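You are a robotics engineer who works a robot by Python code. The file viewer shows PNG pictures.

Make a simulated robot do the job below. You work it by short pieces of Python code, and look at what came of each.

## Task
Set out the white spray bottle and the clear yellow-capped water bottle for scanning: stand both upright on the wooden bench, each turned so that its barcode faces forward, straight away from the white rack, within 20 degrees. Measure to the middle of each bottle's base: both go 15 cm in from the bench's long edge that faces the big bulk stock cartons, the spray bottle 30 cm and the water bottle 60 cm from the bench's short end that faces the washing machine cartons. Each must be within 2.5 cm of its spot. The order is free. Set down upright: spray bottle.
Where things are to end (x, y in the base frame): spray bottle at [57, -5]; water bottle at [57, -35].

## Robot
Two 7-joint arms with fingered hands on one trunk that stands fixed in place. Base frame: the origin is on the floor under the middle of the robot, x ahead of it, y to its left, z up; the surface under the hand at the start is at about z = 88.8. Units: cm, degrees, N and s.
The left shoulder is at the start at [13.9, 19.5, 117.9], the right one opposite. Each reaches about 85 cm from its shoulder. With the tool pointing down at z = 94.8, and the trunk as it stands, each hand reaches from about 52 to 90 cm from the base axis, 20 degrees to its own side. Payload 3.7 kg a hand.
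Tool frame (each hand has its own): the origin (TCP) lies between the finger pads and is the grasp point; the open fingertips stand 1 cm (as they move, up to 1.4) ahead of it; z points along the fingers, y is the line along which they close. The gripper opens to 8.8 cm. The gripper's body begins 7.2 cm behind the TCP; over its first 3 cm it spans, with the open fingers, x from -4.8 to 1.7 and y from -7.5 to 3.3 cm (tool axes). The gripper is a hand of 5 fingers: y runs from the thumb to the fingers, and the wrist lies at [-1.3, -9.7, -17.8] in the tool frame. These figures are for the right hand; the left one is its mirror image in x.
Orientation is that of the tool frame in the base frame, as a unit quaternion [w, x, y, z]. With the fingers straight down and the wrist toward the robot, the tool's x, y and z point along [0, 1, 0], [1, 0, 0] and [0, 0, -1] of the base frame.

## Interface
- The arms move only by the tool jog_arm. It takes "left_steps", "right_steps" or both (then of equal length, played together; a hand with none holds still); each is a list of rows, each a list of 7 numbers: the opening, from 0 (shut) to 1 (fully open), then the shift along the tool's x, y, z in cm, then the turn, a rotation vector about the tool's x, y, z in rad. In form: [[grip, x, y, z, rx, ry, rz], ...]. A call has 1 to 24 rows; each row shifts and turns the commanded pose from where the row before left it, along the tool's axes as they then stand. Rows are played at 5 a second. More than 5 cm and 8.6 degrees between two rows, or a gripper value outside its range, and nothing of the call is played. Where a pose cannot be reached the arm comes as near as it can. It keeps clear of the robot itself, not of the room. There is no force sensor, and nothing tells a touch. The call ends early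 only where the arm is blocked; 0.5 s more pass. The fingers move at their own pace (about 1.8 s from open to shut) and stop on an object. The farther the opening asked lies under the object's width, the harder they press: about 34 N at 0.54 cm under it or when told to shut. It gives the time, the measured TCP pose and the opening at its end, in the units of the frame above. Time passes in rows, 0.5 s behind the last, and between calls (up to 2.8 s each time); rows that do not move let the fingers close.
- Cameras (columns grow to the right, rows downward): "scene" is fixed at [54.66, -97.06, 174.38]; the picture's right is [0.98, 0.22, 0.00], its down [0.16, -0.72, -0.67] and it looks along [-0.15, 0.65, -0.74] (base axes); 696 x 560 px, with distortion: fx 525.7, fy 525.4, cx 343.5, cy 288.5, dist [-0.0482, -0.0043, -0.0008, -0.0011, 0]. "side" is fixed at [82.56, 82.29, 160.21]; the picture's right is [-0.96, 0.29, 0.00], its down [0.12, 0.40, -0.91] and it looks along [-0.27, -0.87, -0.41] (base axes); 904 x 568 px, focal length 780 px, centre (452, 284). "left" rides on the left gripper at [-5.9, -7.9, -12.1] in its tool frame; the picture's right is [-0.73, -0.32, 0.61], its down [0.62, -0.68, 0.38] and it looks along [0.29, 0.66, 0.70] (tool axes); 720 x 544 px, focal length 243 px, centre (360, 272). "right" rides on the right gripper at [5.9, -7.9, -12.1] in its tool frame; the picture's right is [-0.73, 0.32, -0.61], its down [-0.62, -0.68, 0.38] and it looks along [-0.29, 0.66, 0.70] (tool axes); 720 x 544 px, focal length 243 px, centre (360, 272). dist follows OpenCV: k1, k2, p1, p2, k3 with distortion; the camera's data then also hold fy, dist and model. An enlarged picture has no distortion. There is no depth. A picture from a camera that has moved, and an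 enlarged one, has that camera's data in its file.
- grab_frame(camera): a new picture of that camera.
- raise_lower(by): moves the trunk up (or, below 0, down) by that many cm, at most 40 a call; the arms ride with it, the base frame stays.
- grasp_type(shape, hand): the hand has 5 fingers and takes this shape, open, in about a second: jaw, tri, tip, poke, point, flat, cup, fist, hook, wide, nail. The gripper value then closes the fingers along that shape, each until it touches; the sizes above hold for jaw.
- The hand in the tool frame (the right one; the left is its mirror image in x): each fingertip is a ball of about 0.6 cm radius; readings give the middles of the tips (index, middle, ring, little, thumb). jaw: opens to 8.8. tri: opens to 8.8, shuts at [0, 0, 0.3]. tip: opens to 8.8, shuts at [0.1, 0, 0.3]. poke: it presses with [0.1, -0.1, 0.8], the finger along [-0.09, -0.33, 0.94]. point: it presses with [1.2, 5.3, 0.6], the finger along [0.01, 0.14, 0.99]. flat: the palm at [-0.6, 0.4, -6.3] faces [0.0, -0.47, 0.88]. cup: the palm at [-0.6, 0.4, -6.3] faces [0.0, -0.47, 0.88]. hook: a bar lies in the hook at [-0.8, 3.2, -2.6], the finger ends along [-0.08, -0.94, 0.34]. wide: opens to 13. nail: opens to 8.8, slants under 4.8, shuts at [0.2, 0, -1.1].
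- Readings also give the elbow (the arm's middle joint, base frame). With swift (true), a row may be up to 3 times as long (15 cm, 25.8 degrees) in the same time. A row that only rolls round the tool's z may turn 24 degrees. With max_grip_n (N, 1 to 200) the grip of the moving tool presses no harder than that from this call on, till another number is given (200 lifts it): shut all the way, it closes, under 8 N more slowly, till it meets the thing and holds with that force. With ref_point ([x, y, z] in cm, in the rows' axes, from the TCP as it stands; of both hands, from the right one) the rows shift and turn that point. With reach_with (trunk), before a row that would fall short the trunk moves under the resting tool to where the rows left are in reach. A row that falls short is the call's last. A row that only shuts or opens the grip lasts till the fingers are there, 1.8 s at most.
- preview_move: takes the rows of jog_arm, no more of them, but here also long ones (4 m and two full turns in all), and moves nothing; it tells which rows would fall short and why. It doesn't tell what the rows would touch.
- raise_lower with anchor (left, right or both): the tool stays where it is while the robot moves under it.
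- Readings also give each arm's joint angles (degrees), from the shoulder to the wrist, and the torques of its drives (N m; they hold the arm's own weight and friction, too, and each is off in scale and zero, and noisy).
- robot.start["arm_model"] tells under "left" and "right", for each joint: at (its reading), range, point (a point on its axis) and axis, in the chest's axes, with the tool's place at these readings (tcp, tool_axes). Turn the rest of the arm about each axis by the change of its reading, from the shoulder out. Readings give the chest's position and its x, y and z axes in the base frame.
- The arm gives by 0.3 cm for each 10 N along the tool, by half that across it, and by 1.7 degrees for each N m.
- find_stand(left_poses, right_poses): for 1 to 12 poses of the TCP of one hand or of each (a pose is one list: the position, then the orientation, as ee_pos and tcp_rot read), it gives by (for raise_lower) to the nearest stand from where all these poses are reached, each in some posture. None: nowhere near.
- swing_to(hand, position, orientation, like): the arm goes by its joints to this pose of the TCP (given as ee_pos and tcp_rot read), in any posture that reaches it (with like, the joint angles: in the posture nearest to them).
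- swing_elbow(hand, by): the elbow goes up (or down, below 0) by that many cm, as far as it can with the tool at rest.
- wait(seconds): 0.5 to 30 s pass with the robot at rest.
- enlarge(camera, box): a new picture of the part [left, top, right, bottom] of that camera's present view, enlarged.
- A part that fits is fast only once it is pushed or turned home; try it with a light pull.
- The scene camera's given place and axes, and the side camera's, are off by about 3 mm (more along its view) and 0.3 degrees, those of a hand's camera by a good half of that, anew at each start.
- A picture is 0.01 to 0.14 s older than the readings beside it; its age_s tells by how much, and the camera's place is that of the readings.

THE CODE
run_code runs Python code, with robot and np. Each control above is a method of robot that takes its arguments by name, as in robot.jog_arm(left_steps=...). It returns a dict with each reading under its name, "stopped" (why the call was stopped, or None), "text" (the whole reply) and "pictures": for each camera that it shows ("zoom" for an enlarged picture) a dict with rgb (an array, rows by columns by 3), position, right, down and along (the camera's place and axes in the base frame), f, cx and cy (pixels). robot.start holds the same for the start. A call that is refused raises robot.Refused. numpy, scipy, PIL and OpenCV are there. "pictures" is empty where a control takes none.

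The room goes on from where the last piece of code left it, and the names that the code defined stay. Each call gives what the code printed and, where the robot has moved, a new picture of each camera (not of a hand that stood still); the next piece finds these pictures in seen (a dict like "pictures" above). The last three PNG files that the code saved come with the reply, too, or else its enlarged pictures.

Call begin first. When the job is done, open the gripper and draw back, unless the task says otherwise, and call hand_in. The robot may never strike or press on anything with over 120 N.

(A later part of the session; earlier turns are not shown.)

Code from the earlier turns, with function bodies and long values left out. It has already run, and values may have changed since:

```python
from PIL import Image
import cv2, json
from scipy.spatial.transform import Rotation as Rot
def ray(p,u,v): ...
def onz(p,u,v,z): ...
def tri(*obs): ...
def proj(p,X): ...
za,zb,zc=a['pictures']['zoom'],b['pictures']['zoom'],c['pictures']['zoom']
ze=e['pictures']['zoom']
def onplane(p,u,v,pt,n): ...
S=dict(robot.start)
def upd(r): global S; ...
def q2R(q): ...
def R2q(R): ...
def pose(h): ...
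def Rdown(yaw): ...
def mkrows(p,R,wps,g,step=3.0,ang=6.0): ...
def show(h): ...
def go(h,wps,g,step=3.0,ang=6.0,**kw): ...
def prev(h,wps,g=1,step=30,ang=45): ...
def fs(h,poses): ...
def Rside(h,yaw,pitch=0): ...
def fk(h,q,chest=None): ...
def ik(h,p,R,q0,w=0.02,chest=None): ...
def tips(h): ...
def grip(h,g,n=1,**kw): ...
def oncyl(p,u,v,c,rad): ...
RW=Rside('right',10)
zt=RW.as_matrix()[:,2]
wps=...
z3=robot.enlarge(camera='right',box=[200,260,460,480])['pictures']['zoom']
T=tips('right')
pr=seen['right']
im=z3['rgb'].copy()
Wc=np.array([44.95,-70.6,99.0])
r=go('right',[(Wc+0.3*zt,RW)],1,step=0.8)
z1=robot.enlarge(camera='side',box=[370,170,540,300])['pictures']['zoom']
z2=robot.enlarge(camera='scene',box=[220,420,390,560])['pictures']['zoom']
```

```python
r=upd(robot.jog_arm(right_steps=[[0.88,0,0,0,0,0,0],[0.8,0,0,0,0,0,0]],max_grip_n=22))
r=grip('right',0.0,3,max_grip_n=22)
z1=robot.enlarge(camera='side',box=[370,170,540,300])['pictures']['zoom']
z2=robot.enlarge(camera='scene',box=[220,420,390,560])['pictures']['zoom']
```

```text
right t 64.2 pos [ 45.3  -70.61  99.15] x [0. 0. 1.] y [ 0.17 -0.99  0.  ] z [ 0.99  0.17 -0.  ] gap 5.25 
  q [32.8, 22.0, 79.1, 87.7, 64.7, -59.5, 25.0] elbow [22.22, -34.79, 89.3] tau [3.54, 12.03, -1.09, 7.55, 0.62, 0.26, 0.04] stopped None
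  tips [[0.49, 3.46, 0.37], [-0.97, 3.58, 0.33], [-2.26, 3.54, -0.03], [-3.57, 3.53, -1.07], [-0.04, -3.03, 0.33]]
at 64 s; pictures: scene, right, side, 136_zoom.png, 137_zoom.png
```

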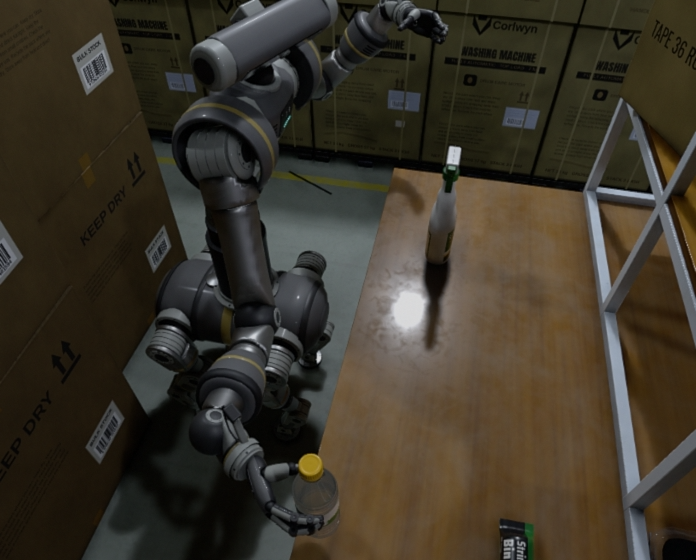

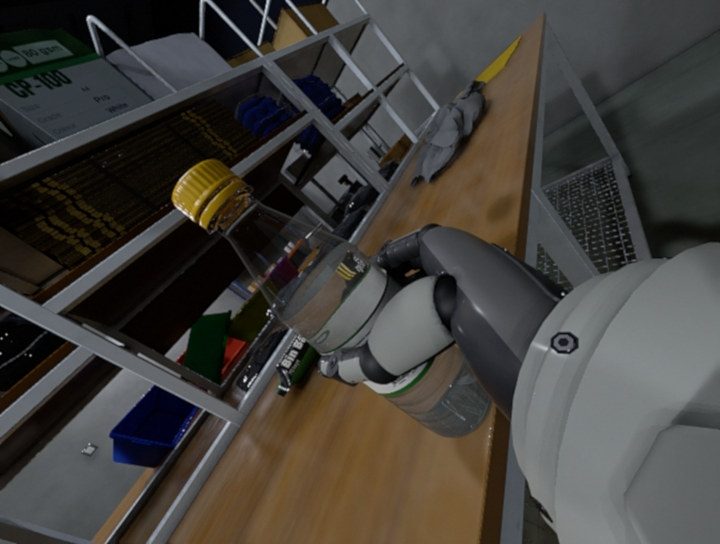

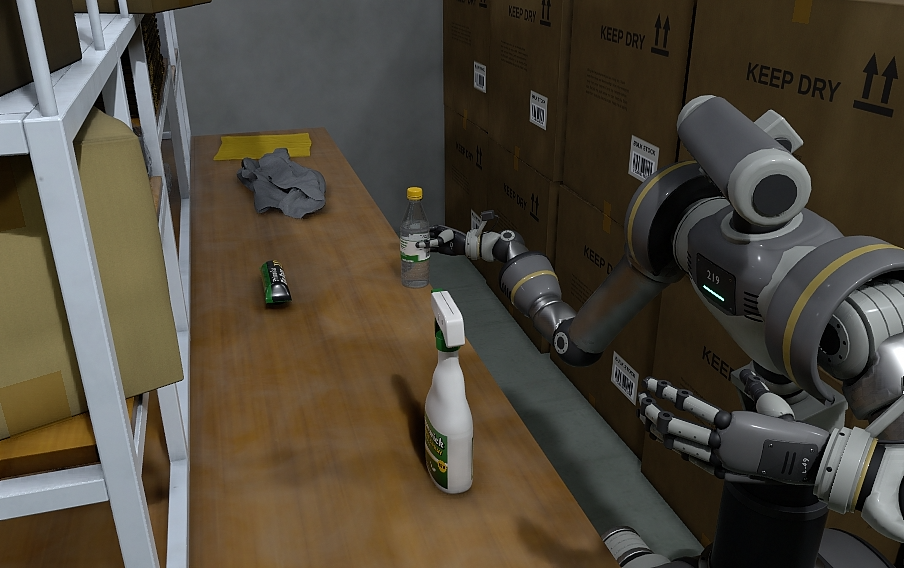

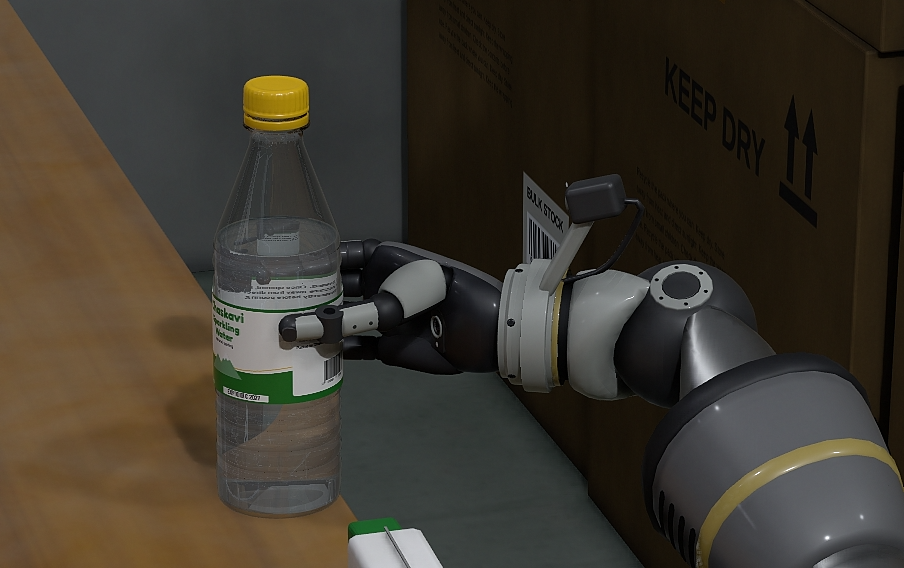

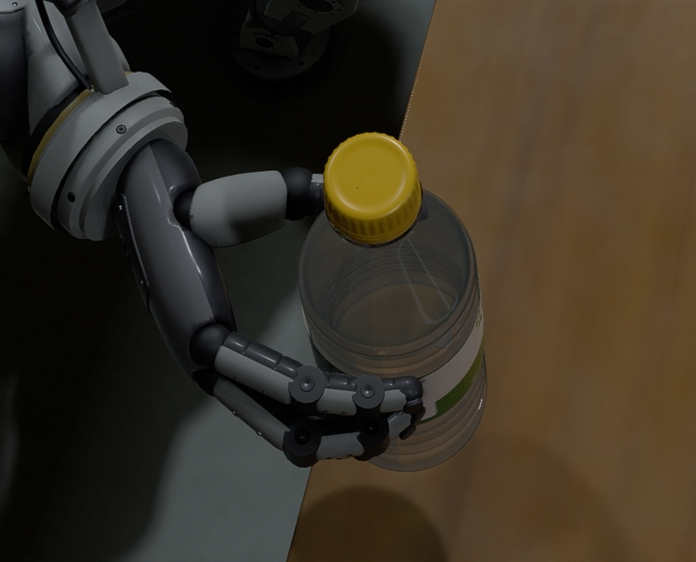

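```python
pg2,Rg2=pose('right')
r=go('right',[(pg2+[0.3,0,1.2],RW),(pg2+[3,1,2.7],RW)],0,step=0.5)
print(S['right_fingertips'])
z1=robot.enlarge(camera='side',box=[350,160,520,300])['pictures']['zoom']
z2=robot.enlarge(camera='scene',box=[240,410,410,560])['pictures']['zoom']
```

```text
right t 66.6 pos [ 48.14 -69.7  101.9 ] x [ 0. -0.  1.] y [ 0.17 -0.99 -0.  ] z [ 0.99  0.17 -0.  ] gap 5.21 
  q [35.6, 22.0, 74.7, 90.5, 59.2, -58.2, 30.9] elbow [24.04, -34.49, 89.82] tau [6.93, 14.5, -1.38, 9.12, 1.2, 0.95, 0.08] stopped None
[[0.49, 3.46, 0.37], [-0.94, 3.58, 0.27], [-2.26, 3.54, -0.03], [-3.57, 3.53, -1.07], [-0.04, -3.03, 0.33]]
at 67 s; pictures: scene, right, side, 140_zoom.png, 141_zoom.png
```

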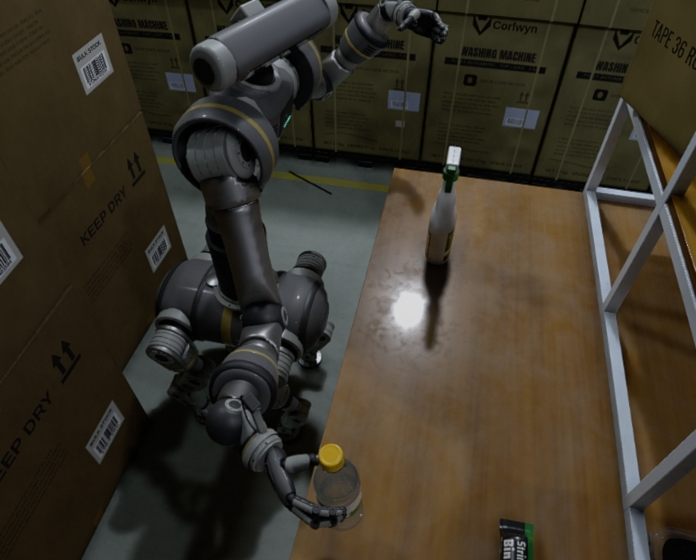

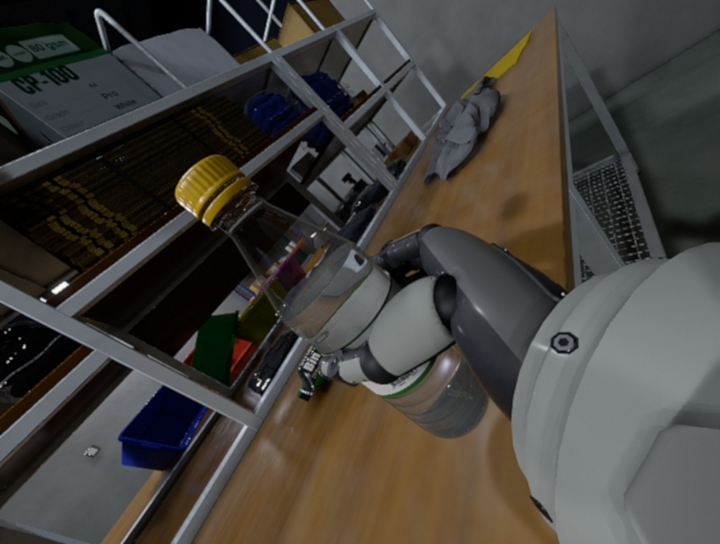

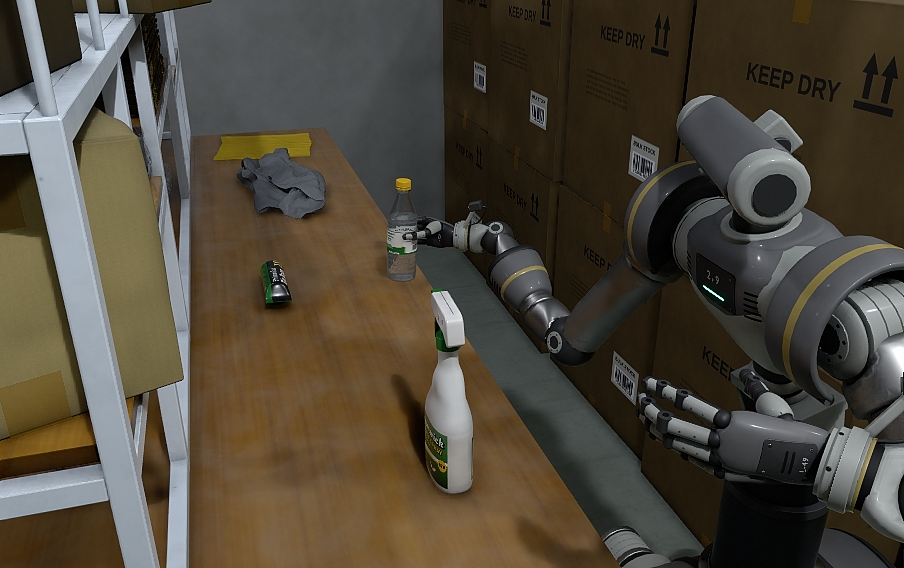

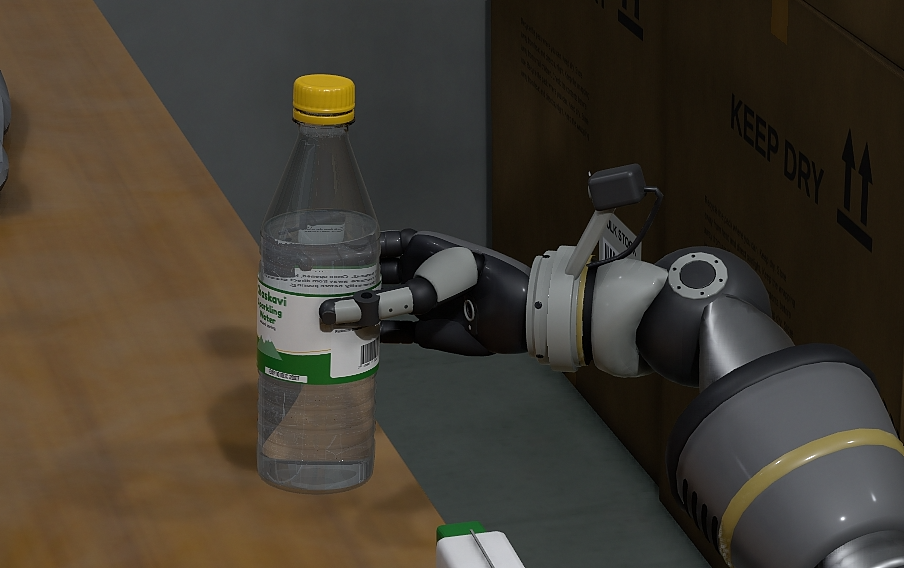

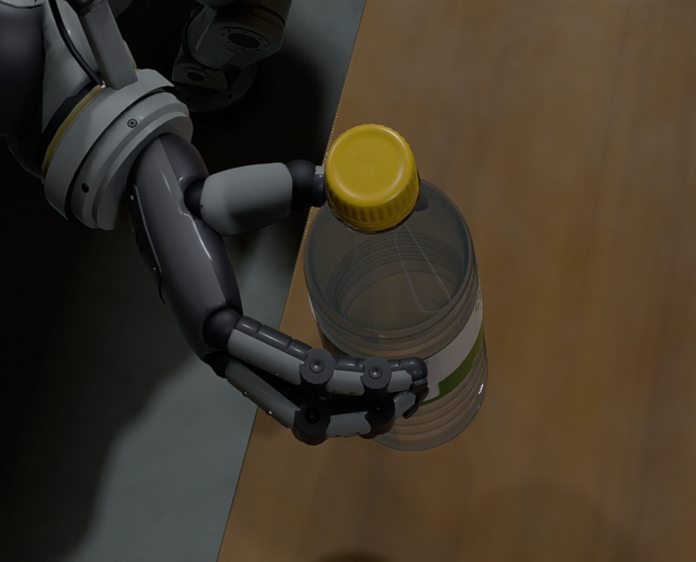

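```python
RW2=Rside('right',50)
r=go('right',[([55,-55,102],Rside('right',27)),([57.2,-34.7,102],RW2)],0,step=1.4,ang=2.5)
r=upd(robot.wait(seconds=0.6))
z1=robot.enlarge(camera='side',box=[340,205,510,365])['pictures']['zoom']
z2=robot.enlarge(camera='scene',box=[330,265,480,400])['pictures']['zoom']
```

```text
right t 72.9 pos [ 57.11 -34.74 102.1 ] x [ 0. -0.  1.] y [ 0.77 -0.64 -0.  ] z [0.64 0.77 0.  ] gap 5.18 
  q [15.0, 12.8, 36.5, 119.9, 71.6, -52.4, 46.4] elbow [14.7, -28.51, 85.87] tau [6.37, 7.2, 2.85, 8.42, 0.96, 1.33, 0.08] stopped None
at 74 s; pictures: scene, right, side, 146_zoom.png, 147_zoom.png
```

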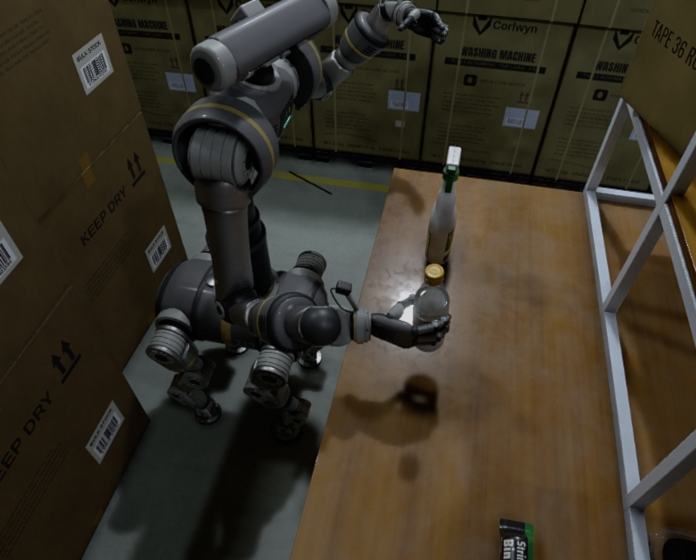

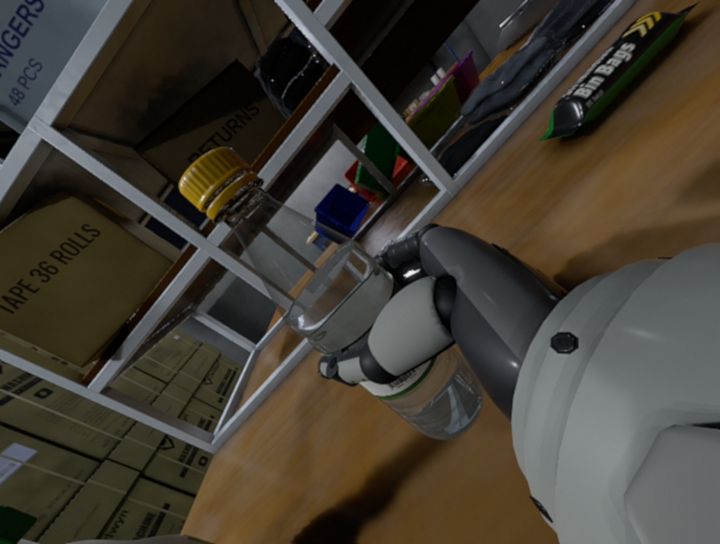

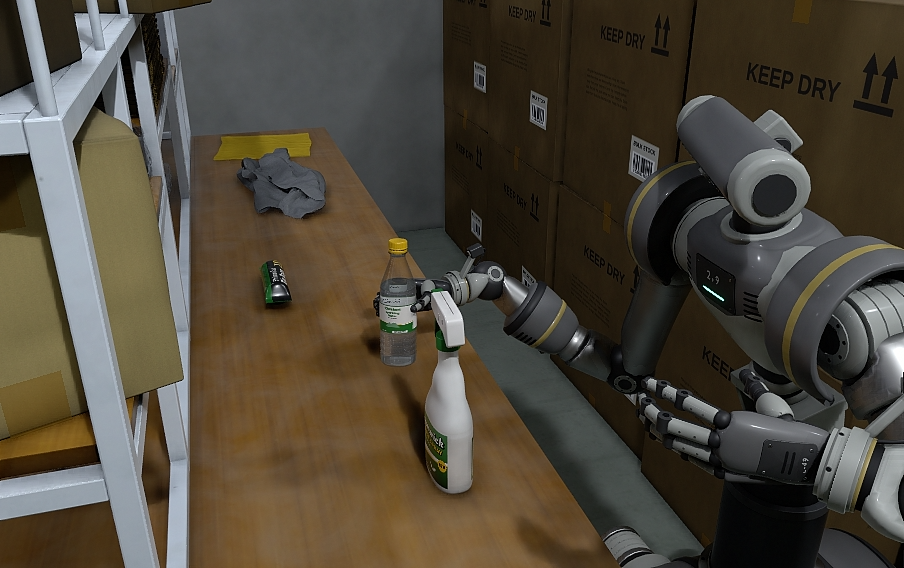

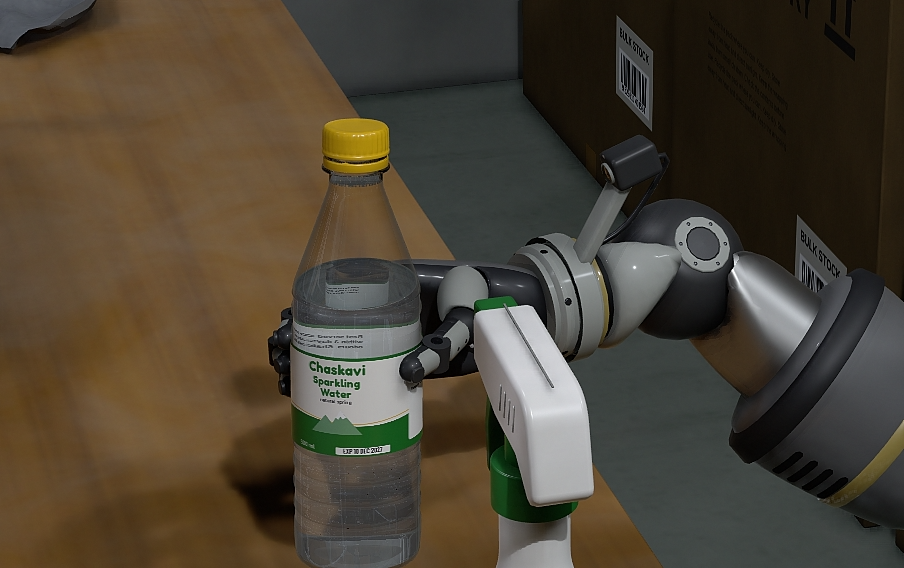

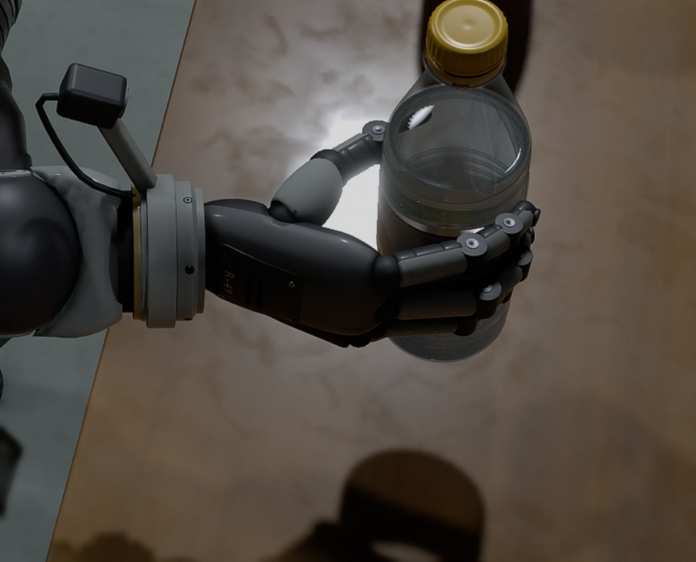

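```python
cap=tri((z1,355,128),(z2,467,22)); print('cap',cap)
z4=robot.enlarge(camera='side',box=[340,225,510,385])['pictures']['zoom']
z5=robot.enlarge(camera='scene',box=[380,255,480,365])['pictures']['zoom']
def overlay(p,c,zs,name,rad=3.2):
    im=p['rgb'].copy()
    for zz in zs:
        for a_ in range(0,360,6):
            u,v=proj(p,[c[0]+rad*np.cos(np.radians(a_)),c[1]+rad*np.sin(np.radians(a_)),zz]); cv2.circle(im,(int(round(u)),int(round(v))),1,(255,0,0),-1)
    Image.fromarray(im).save(name)
overlay(z4,cap[0],[92.3,104.5],'o1.png',3.1);overlay(z5,cap[0],[92.3,104.5],'o2.png',3.1)
overlay(zb,[44.62,-70.25],[89.3,101.5],'o3.png',3.1)
```

```text
cap (array([ 55.95, -35.93, 112.97]), [0.0, 0.0])
at 74 s; pictures: o1.png, o2.png, o3.png
```

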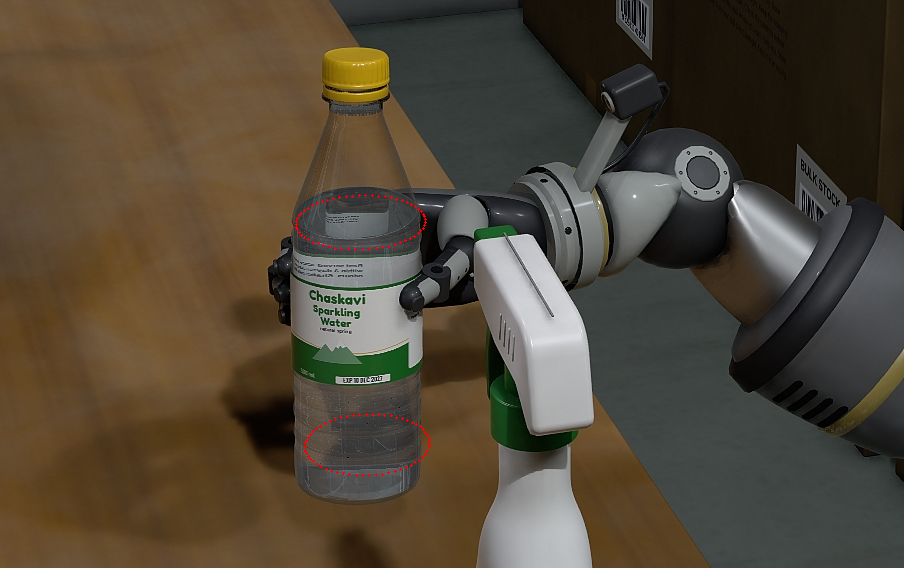

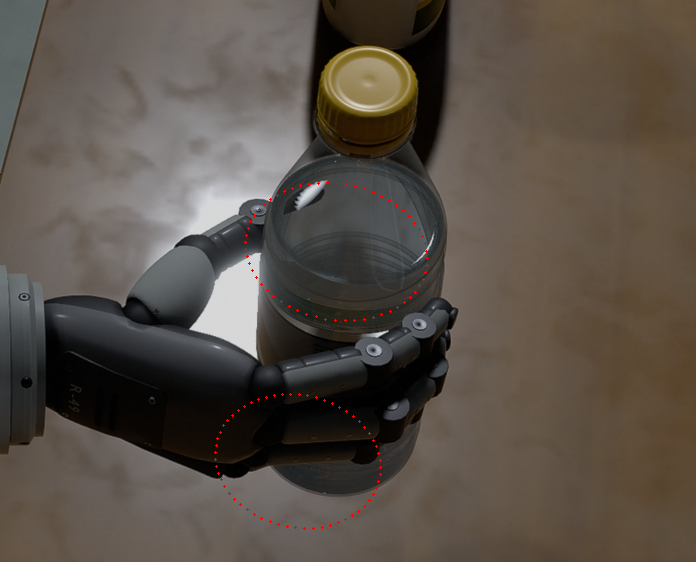

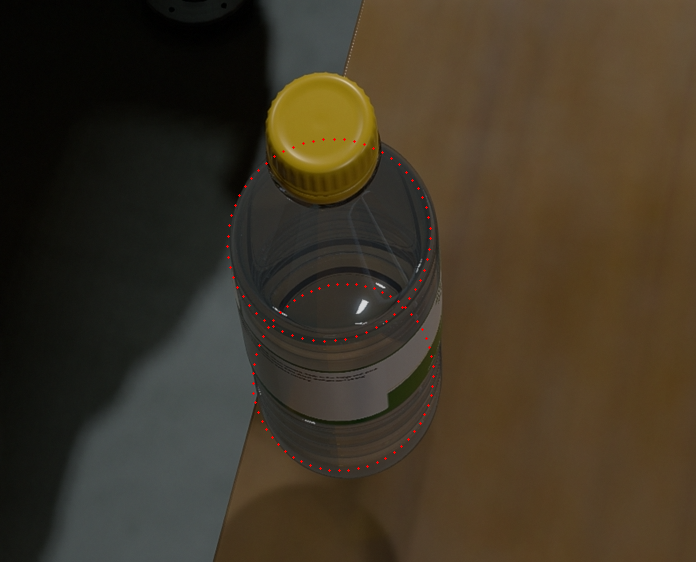

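```python
c0=np.r_[cap[0][:2],92.3]
u4=proj(z4,c0)+[-11,25]; u5=proj(z5,c0)+[38,-39]
base=tri((z4,*u4),(z5,*u5)); print(base)
axv=cap[0]-base[0]; axv/=np.linalg.norm(axv); rv=np.cross(axv,[0,0,1]); print('lean',np.degrees(np.linalg.norm(rv)),axv)
Rc=Rot.from_rotvec(rv); p,R=pose('right')
off=Rc.apply(base[0]+[0.3,-0.3,0]-p); print('base rel. TCP after levelling',off)
tgt=np.array([57,-35,0])-off; tgt[2]=100.2
RL=Rc*R
r=go('right',[([tgt[0],tgt[1],101.5],RL),(tgt,RL)],0,step=0.5,ang=1)
z4=robot.enlarge(camera='side',box=[340,225,510,385])['pictures']['zoom']
z5=robot.enlarge(camera='scene',box=[380,255,480,365])['pictures']['zoom']
```

```text
(array([ 57.09, -33.74,  92.25]), [0.05, 0.05])
lean 6.76048246297014 [-0.05 -0.1   0.99]
base rel. TCP after levelling [-0.24 -0.38 -9.91]
right t 76.0 pos [ 57.28 -34.54 100.11] x [0.06 0.11 0.99] y [ 0.77 -0.64  0.02] z [ 0.64  0.76 -0.12] gap 5.17 
  q [13.7, 14.4, 35.0, 119.6, 68.1, -52.9, 44.4] elbow [14.32, -29.74, 86.26] tau [6.48, 7.13, 3.0, 8.58, 0.87, 1.3, 0.11] stopped None
at 76 s; pictures: scene, right, side, 152_zoom.png, 153_zoom.png
```

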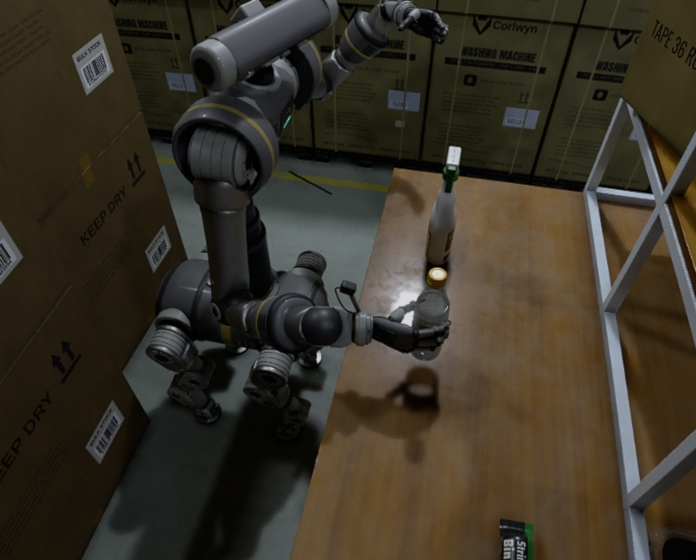

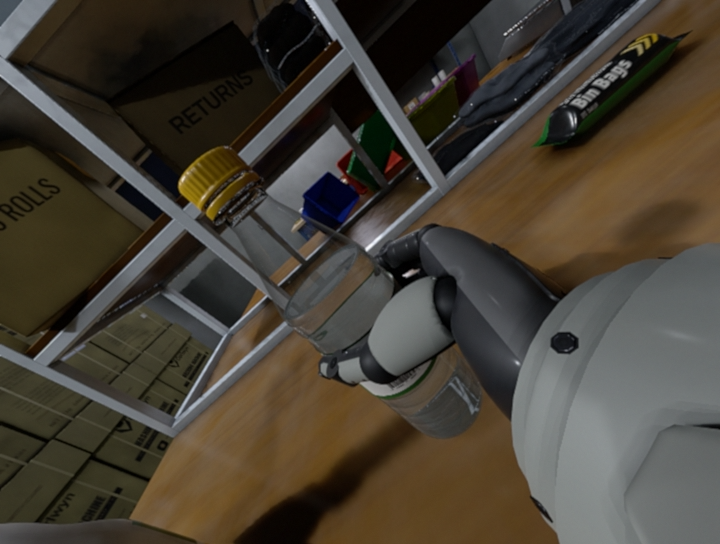

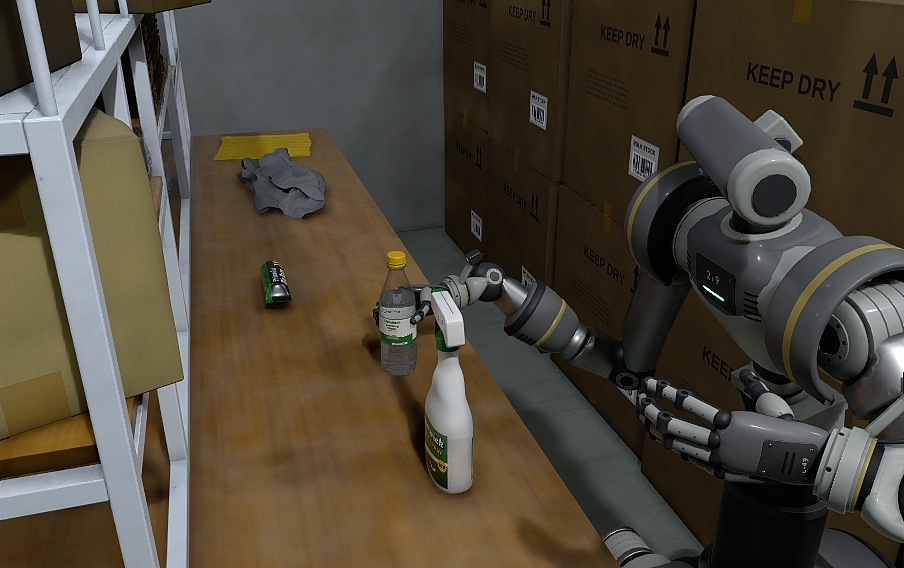

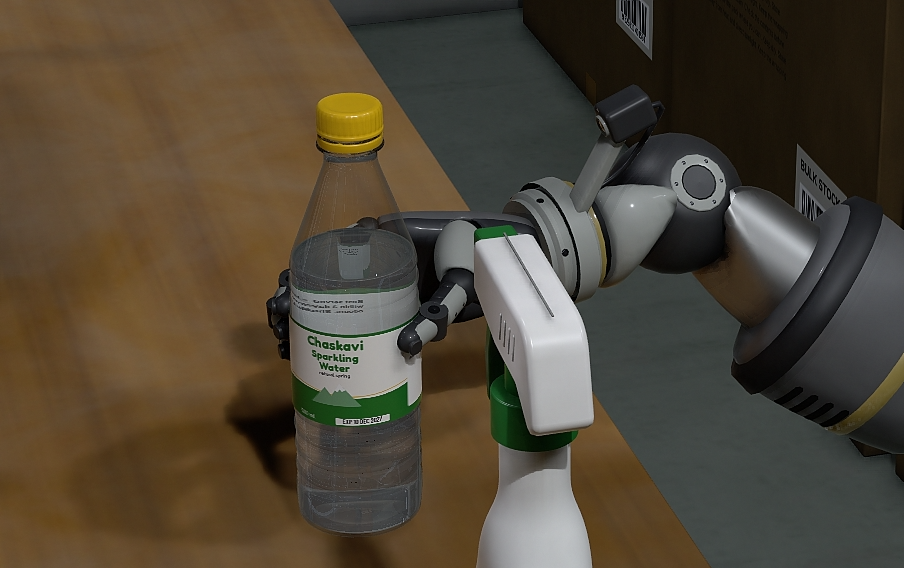

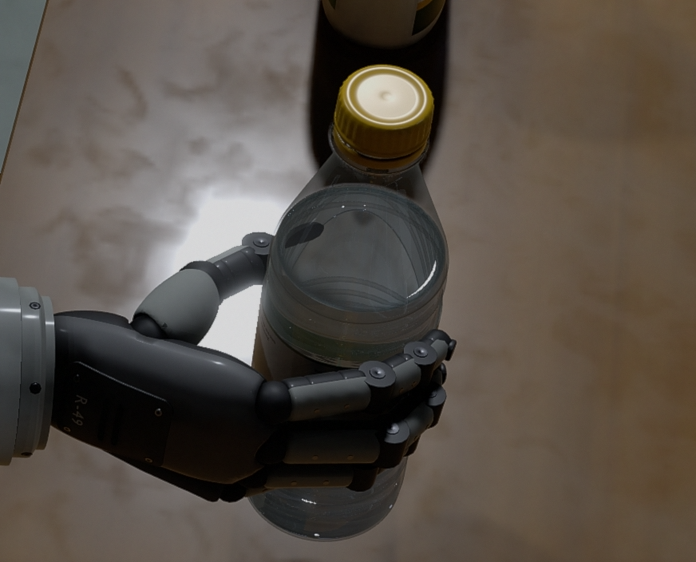

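```python
cap=tri((z4,350,103),(z5,387,96)); print('cap',cap)
overlay(z4,cap[0],[cap[0][2]-20.8],'o1.png',3.1);overlay(z5,cap[0],[cap[0][2]-20.8],'o2.png',3.1)
for i in range(7):
    p,R=pose('right'); d=R.inv().apply([0,0,-0.25])
    r=upd(robot.jog_arm(right_steps=[[0,*map(float,d),0,0,0]])); tau=S['right_joint torques']; print(S['right_ee_pos'],tau)
    if tau[5]<0.8: break
```

```text
cap (array([ 56.61, -34.78, 111.16]), [0.09, 0.09])
[57.18, -34.64, 99.97] [5.74, 6.8, 3.06, 8.25, 0.95, 1.38, -0.01]
[57.3, -34.57, 99.66] [5.84, 6.89, 3.01, 8.4, 0.98, 1.36, 0.0]
[57.06, -34.37, 99.29] [5.82, 7.13, 2.99, 9.0, 0.96, 1.32, 0.09]
[57.21, -34.41, 99.34] [4.32, 6.31, 2.23, 7.42, 0.65, 0.85, -0.04]
[57.29, -34.47, 99.21] [1.72, 5.52, 2.25, 5.88, 0.12, 0.1, -0.12]
at 79 s; pictures: scene, right, side, o1.png, o2.png
```

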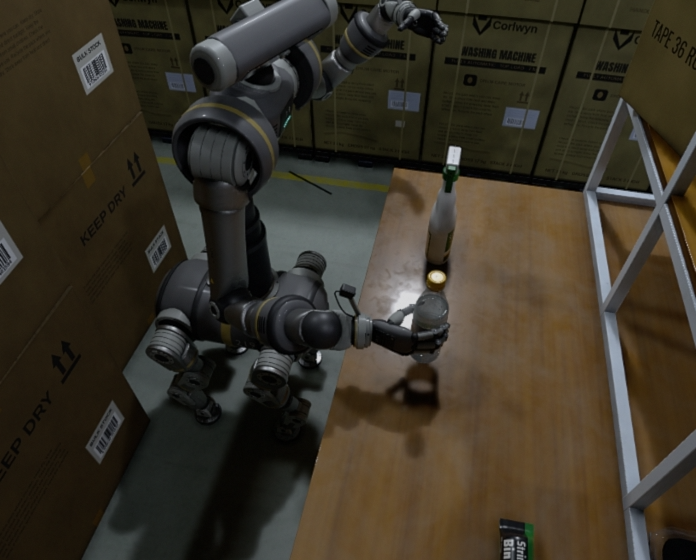

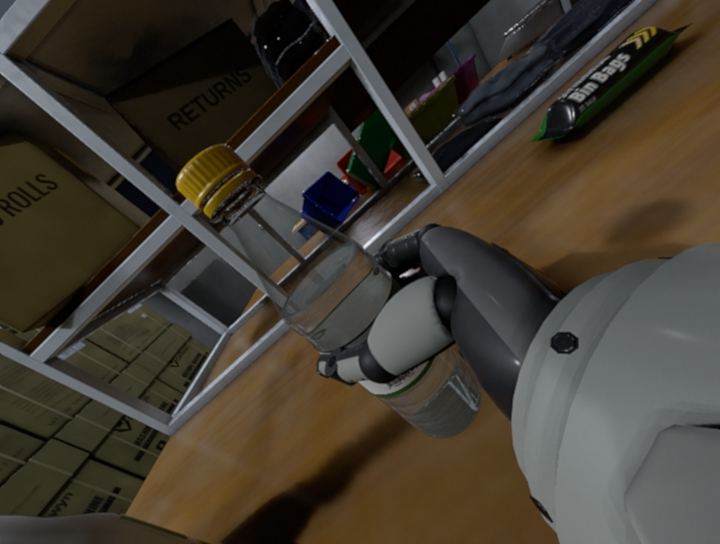

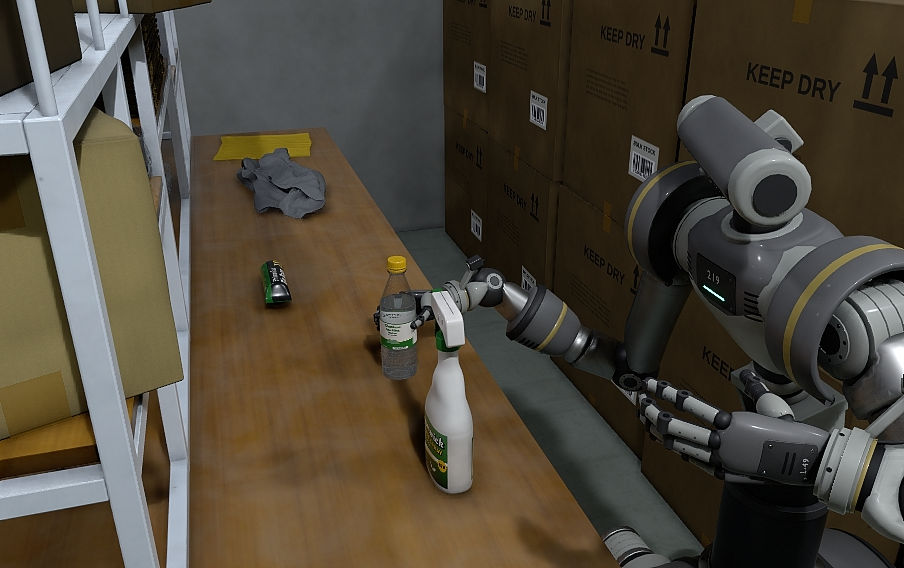

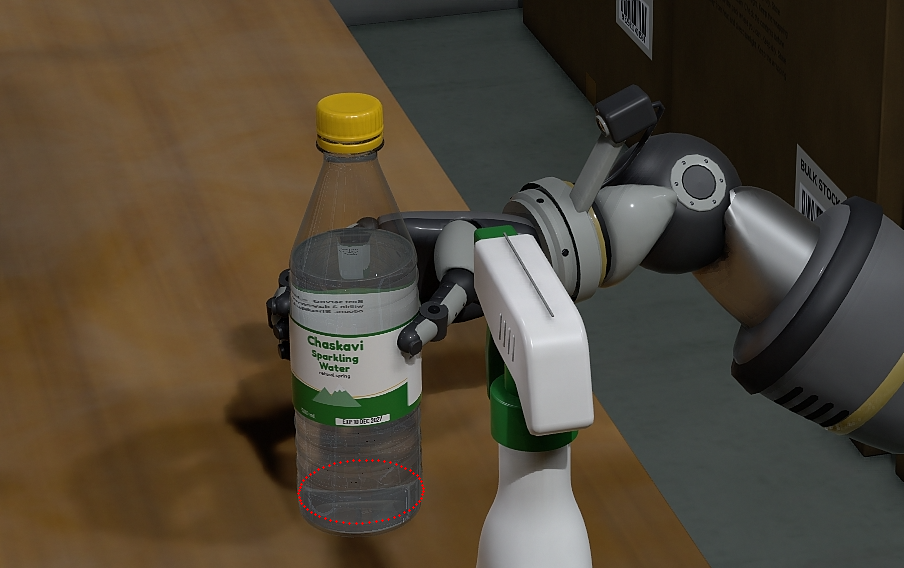

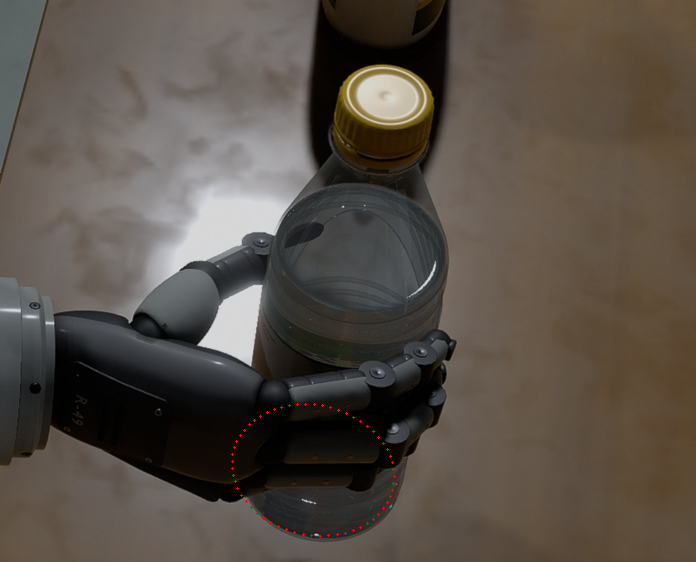

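```python
r=upd(robot.jog_arm(right_steps=[[g,0,0,0,0,0,0] for g in (0.6,0.67,0.74,0.82,1.0,1.0)]))
show('right'); print(S['right_fingertips'])
p,R=pose('right'); zz=R.as_matrix()[:,2]
r=go('right',[(p-6*zz,None)],1,step=0.8)
r=go('right',[(p-13*zz+[0,0,2],None)],1,step=1.5)
z4=robot.enlarge(camera='side',box=[340,235,510,395])['pictures']['zoom']
z5=robot.enlarge(camera='scene',box=[380,255,480,365])['pictures']['zoom']
z6=robot.enlarge(camera='right',box=[130,250,430,480])['pictures']['zoom']
```

```text
right t 80.7 pos [ 57.06 -34.46  98.84] x [0.06 0.1  0.99] y [ 0.77 -0.64  0.02] z [ 0.64  0.76 -0.12] gap 8.49 
  q [12.7, 13.6, 34.8, 118.5, 69.4, -51.7, 41.8] elbow [13.7, -29.26, 85.9] tau [4.18, 6.0, 2.33, 6.97, 0.39, 0.66, -0.07] stopped None
[[0.53, 4.9, 0.28], [-0.91, 5.03, 0.27], [-2.34, 4.91, -0.03], [-3.58, 4.85, -1.6], [-0.09, -4.97, 0.13]]
right t 82.6 pos [ 53.29 -39.12  99.64] x [0.06 0.1  0.99] y [ 0.77 -0.64  0.02] z [ 0.64  0.76 -0.12] gap 8.49 
  q [8.2, 17.3, 43.0, 117.6, 79.7, -54.6, 38.4] elbow [11.06, -31.5, 86.68] tau [2.55, 8.48, 2.85, 6.65, 0.52, 0.59, -0.12] stopped None
right t 84.0 pos [ 48.67 -44.35 102.32] x [0.06 0.1  0.99] y [ 0.77 -0.64  0.02] z [ 0.64  0.76 -0.12] gap 8.49 
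  q [4.6, 22.2, 53.5, 115.9, 89.6, -60.2, 37.3] elbow [9.04, -34.18, 88.48] tau [1.26, 10.25, 3.74, 6.45, 0.55, 0.64, -0.1] stopped None
at 84 s; pictures: scene, right, side, 164_zoom.png, 165_zoom.png, 166_zoom.png
```

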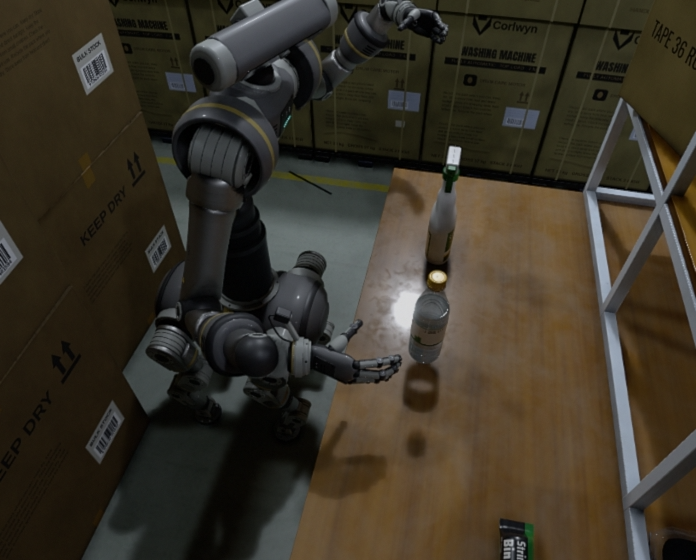

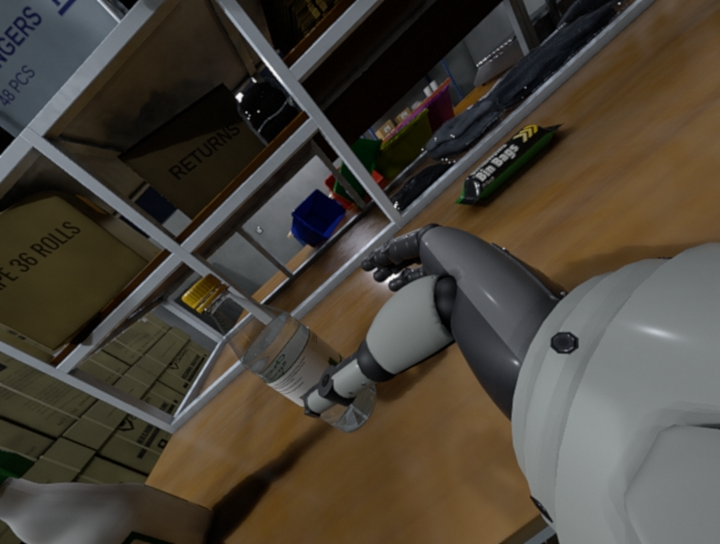

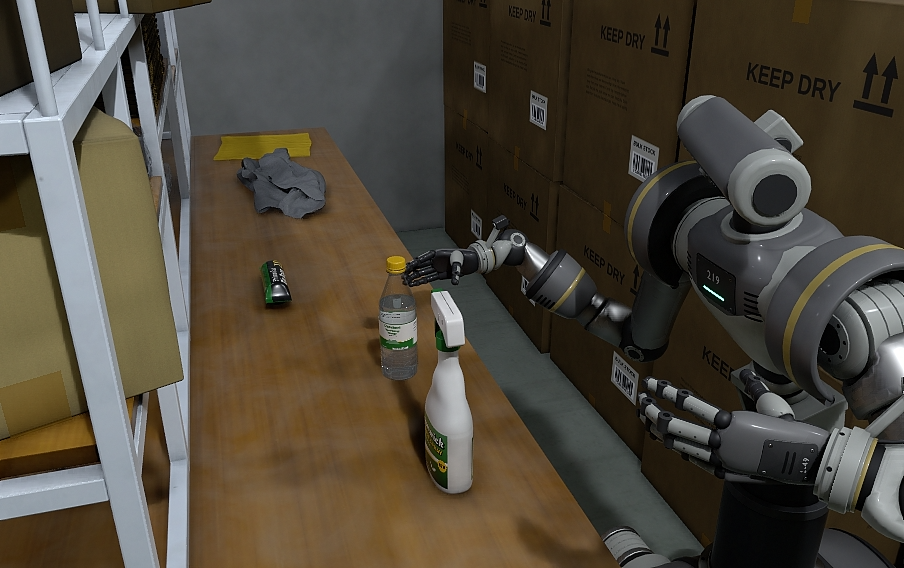

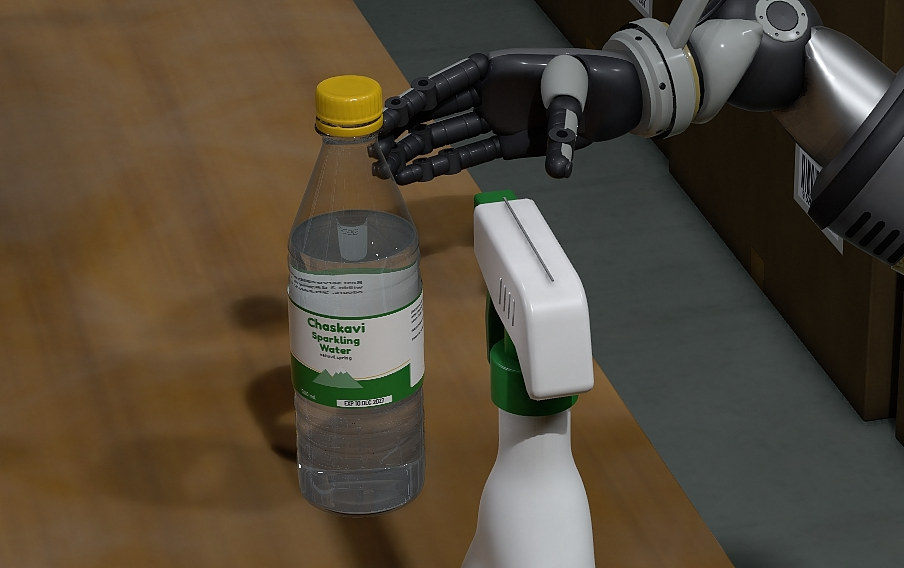

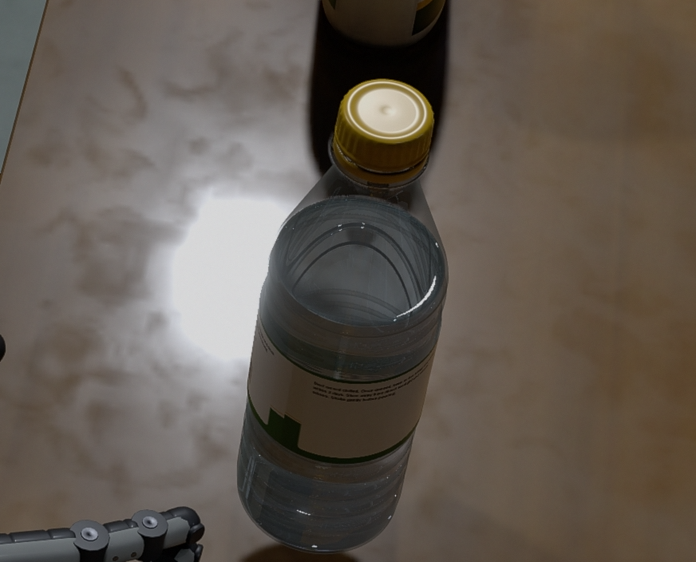

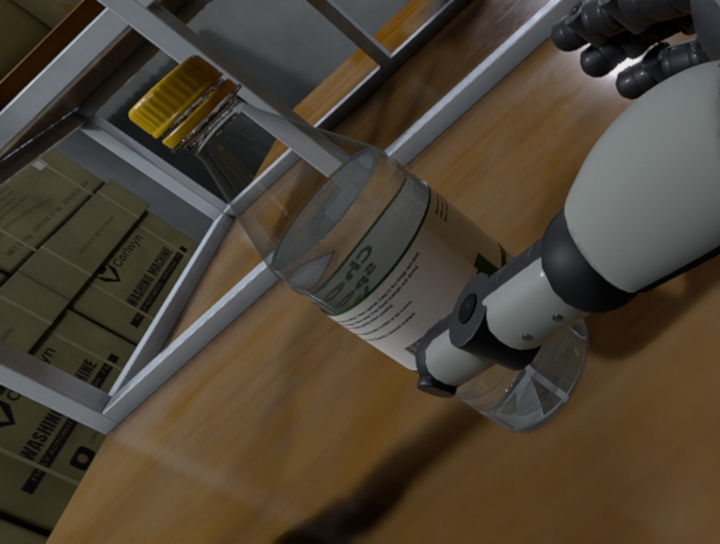

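```python
print('water cap',tri((z4,349,85),(z5,387,110)))
r=go('right',[([38,-46,101],Rside('right',55))],1,step=2)
pr=seen['right'] if 'right' not in r['pictures'] else r['pictures']['right']
def box(p,X,h):
    u,v=proj(p,X); return [int(max(0,u-h)),int(max(0,v-h*0.75)),int(min(719,u+h)),int(min(543,v+h*0.75))]
z6=robot.enlarge(camera='right',box=box(pr,[57,-35,99],90))['pictures']['zoom']
z7=robot.enlarge(camera='right',box=box(pr,[57,-5,98],110))['pictures']['zoom']
```

```text
water cap (array([ 56.71, -34.63, 110.35]), [0.08, 0.08])
right t 85.7 pos [ 38.12 -45.83 100.97] x [-0.  0.  1.] y [ 0.82 -0.57  0.  ] z [0.57 0.82 0.  ] gap 8.49 
  q [-3.7, 15.9, 67.6, 112.9, 110.3, -72.7, 27.1] elbow [3.56, -31.24, 88.42] tau [-2.15, 9.78, 3.65, 6.36, 0.67, 0.39, -0.12] stopped None
at 86 s; pictures: scene, right, side, 169_zoom.png, 170_zoom.png
```

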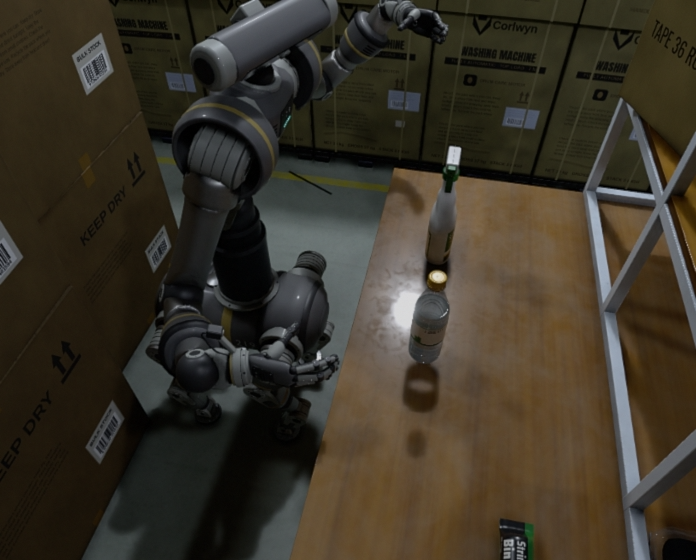

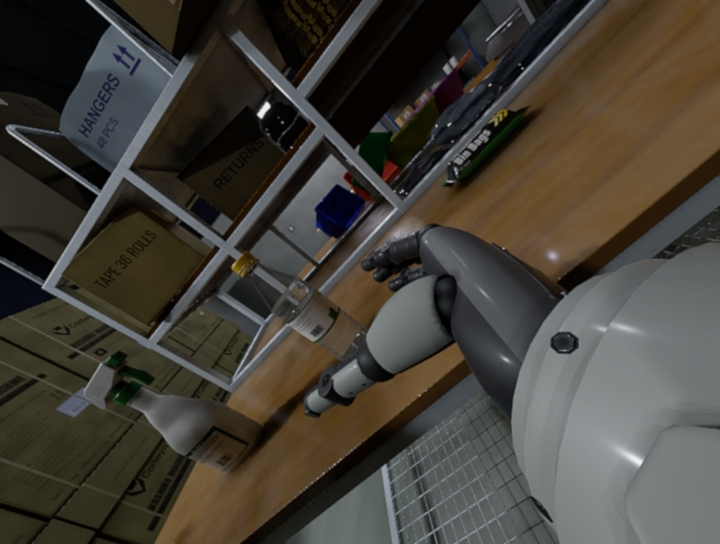

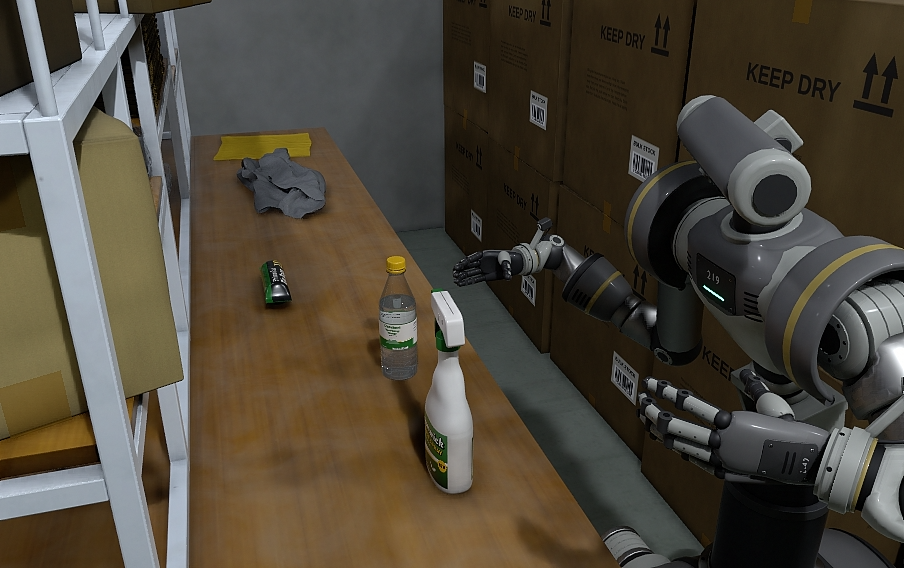

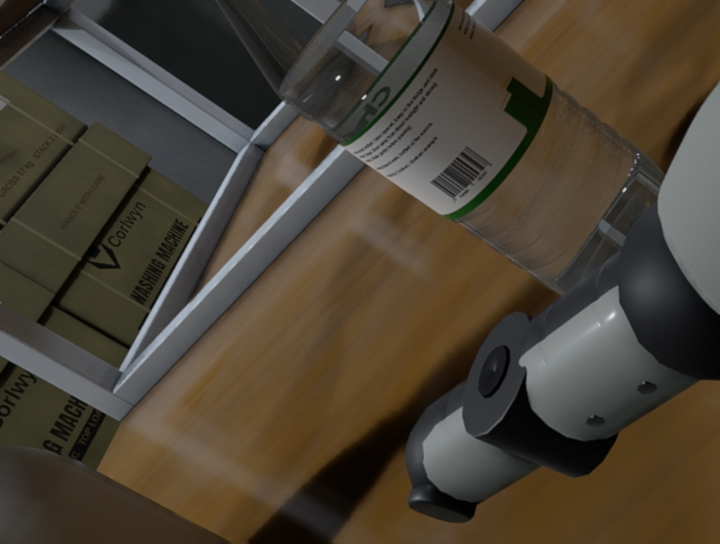

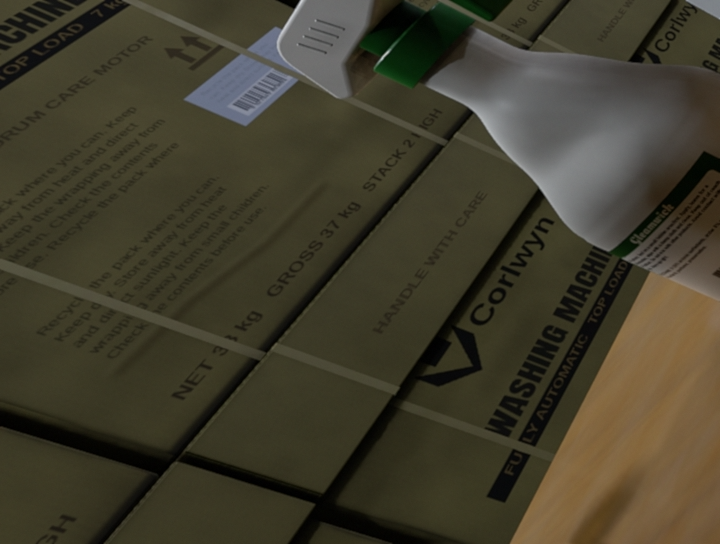

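```python
print('water barcode',[oncyl(z6,u,v,[57.0,-34.95],3.25) for u,v in [(441,191),(479,156)]])
r=upd(robot.wait(seconds=2))
z6=robot.enlarge(camera='right',box=[210,235,390,375])['pictures']['zoom']
z7=robot.enlarge(camera='right',box=[75,340,275,490])['pictures']['zoom']
z8=robot.enlarge(camera='side',box=[310,245,550,505])['pictures']['zoom']
overlay(z6,[57,-34.95],[95,99.5],'o1.png',3.25)
im=z7['rgb'].copy(); u,v=proj(z7,[56.8-2.7,-5.2,92.4]); cv2.drawMarker(im,(int(u),int(v)),(255,0,0),cv2.MARKER_CROSS,10,1); Image.fromarray(im).save('o2.png')
Image.fromarray(z8['rgb']).save('o3.png')
```

```text
water barcode [(157.5, np.float64(96.3)), (-166.3, np.float64(96.3))]
at 88 s; pictures: scene, side, o1.png, o2.png, o3.png
```

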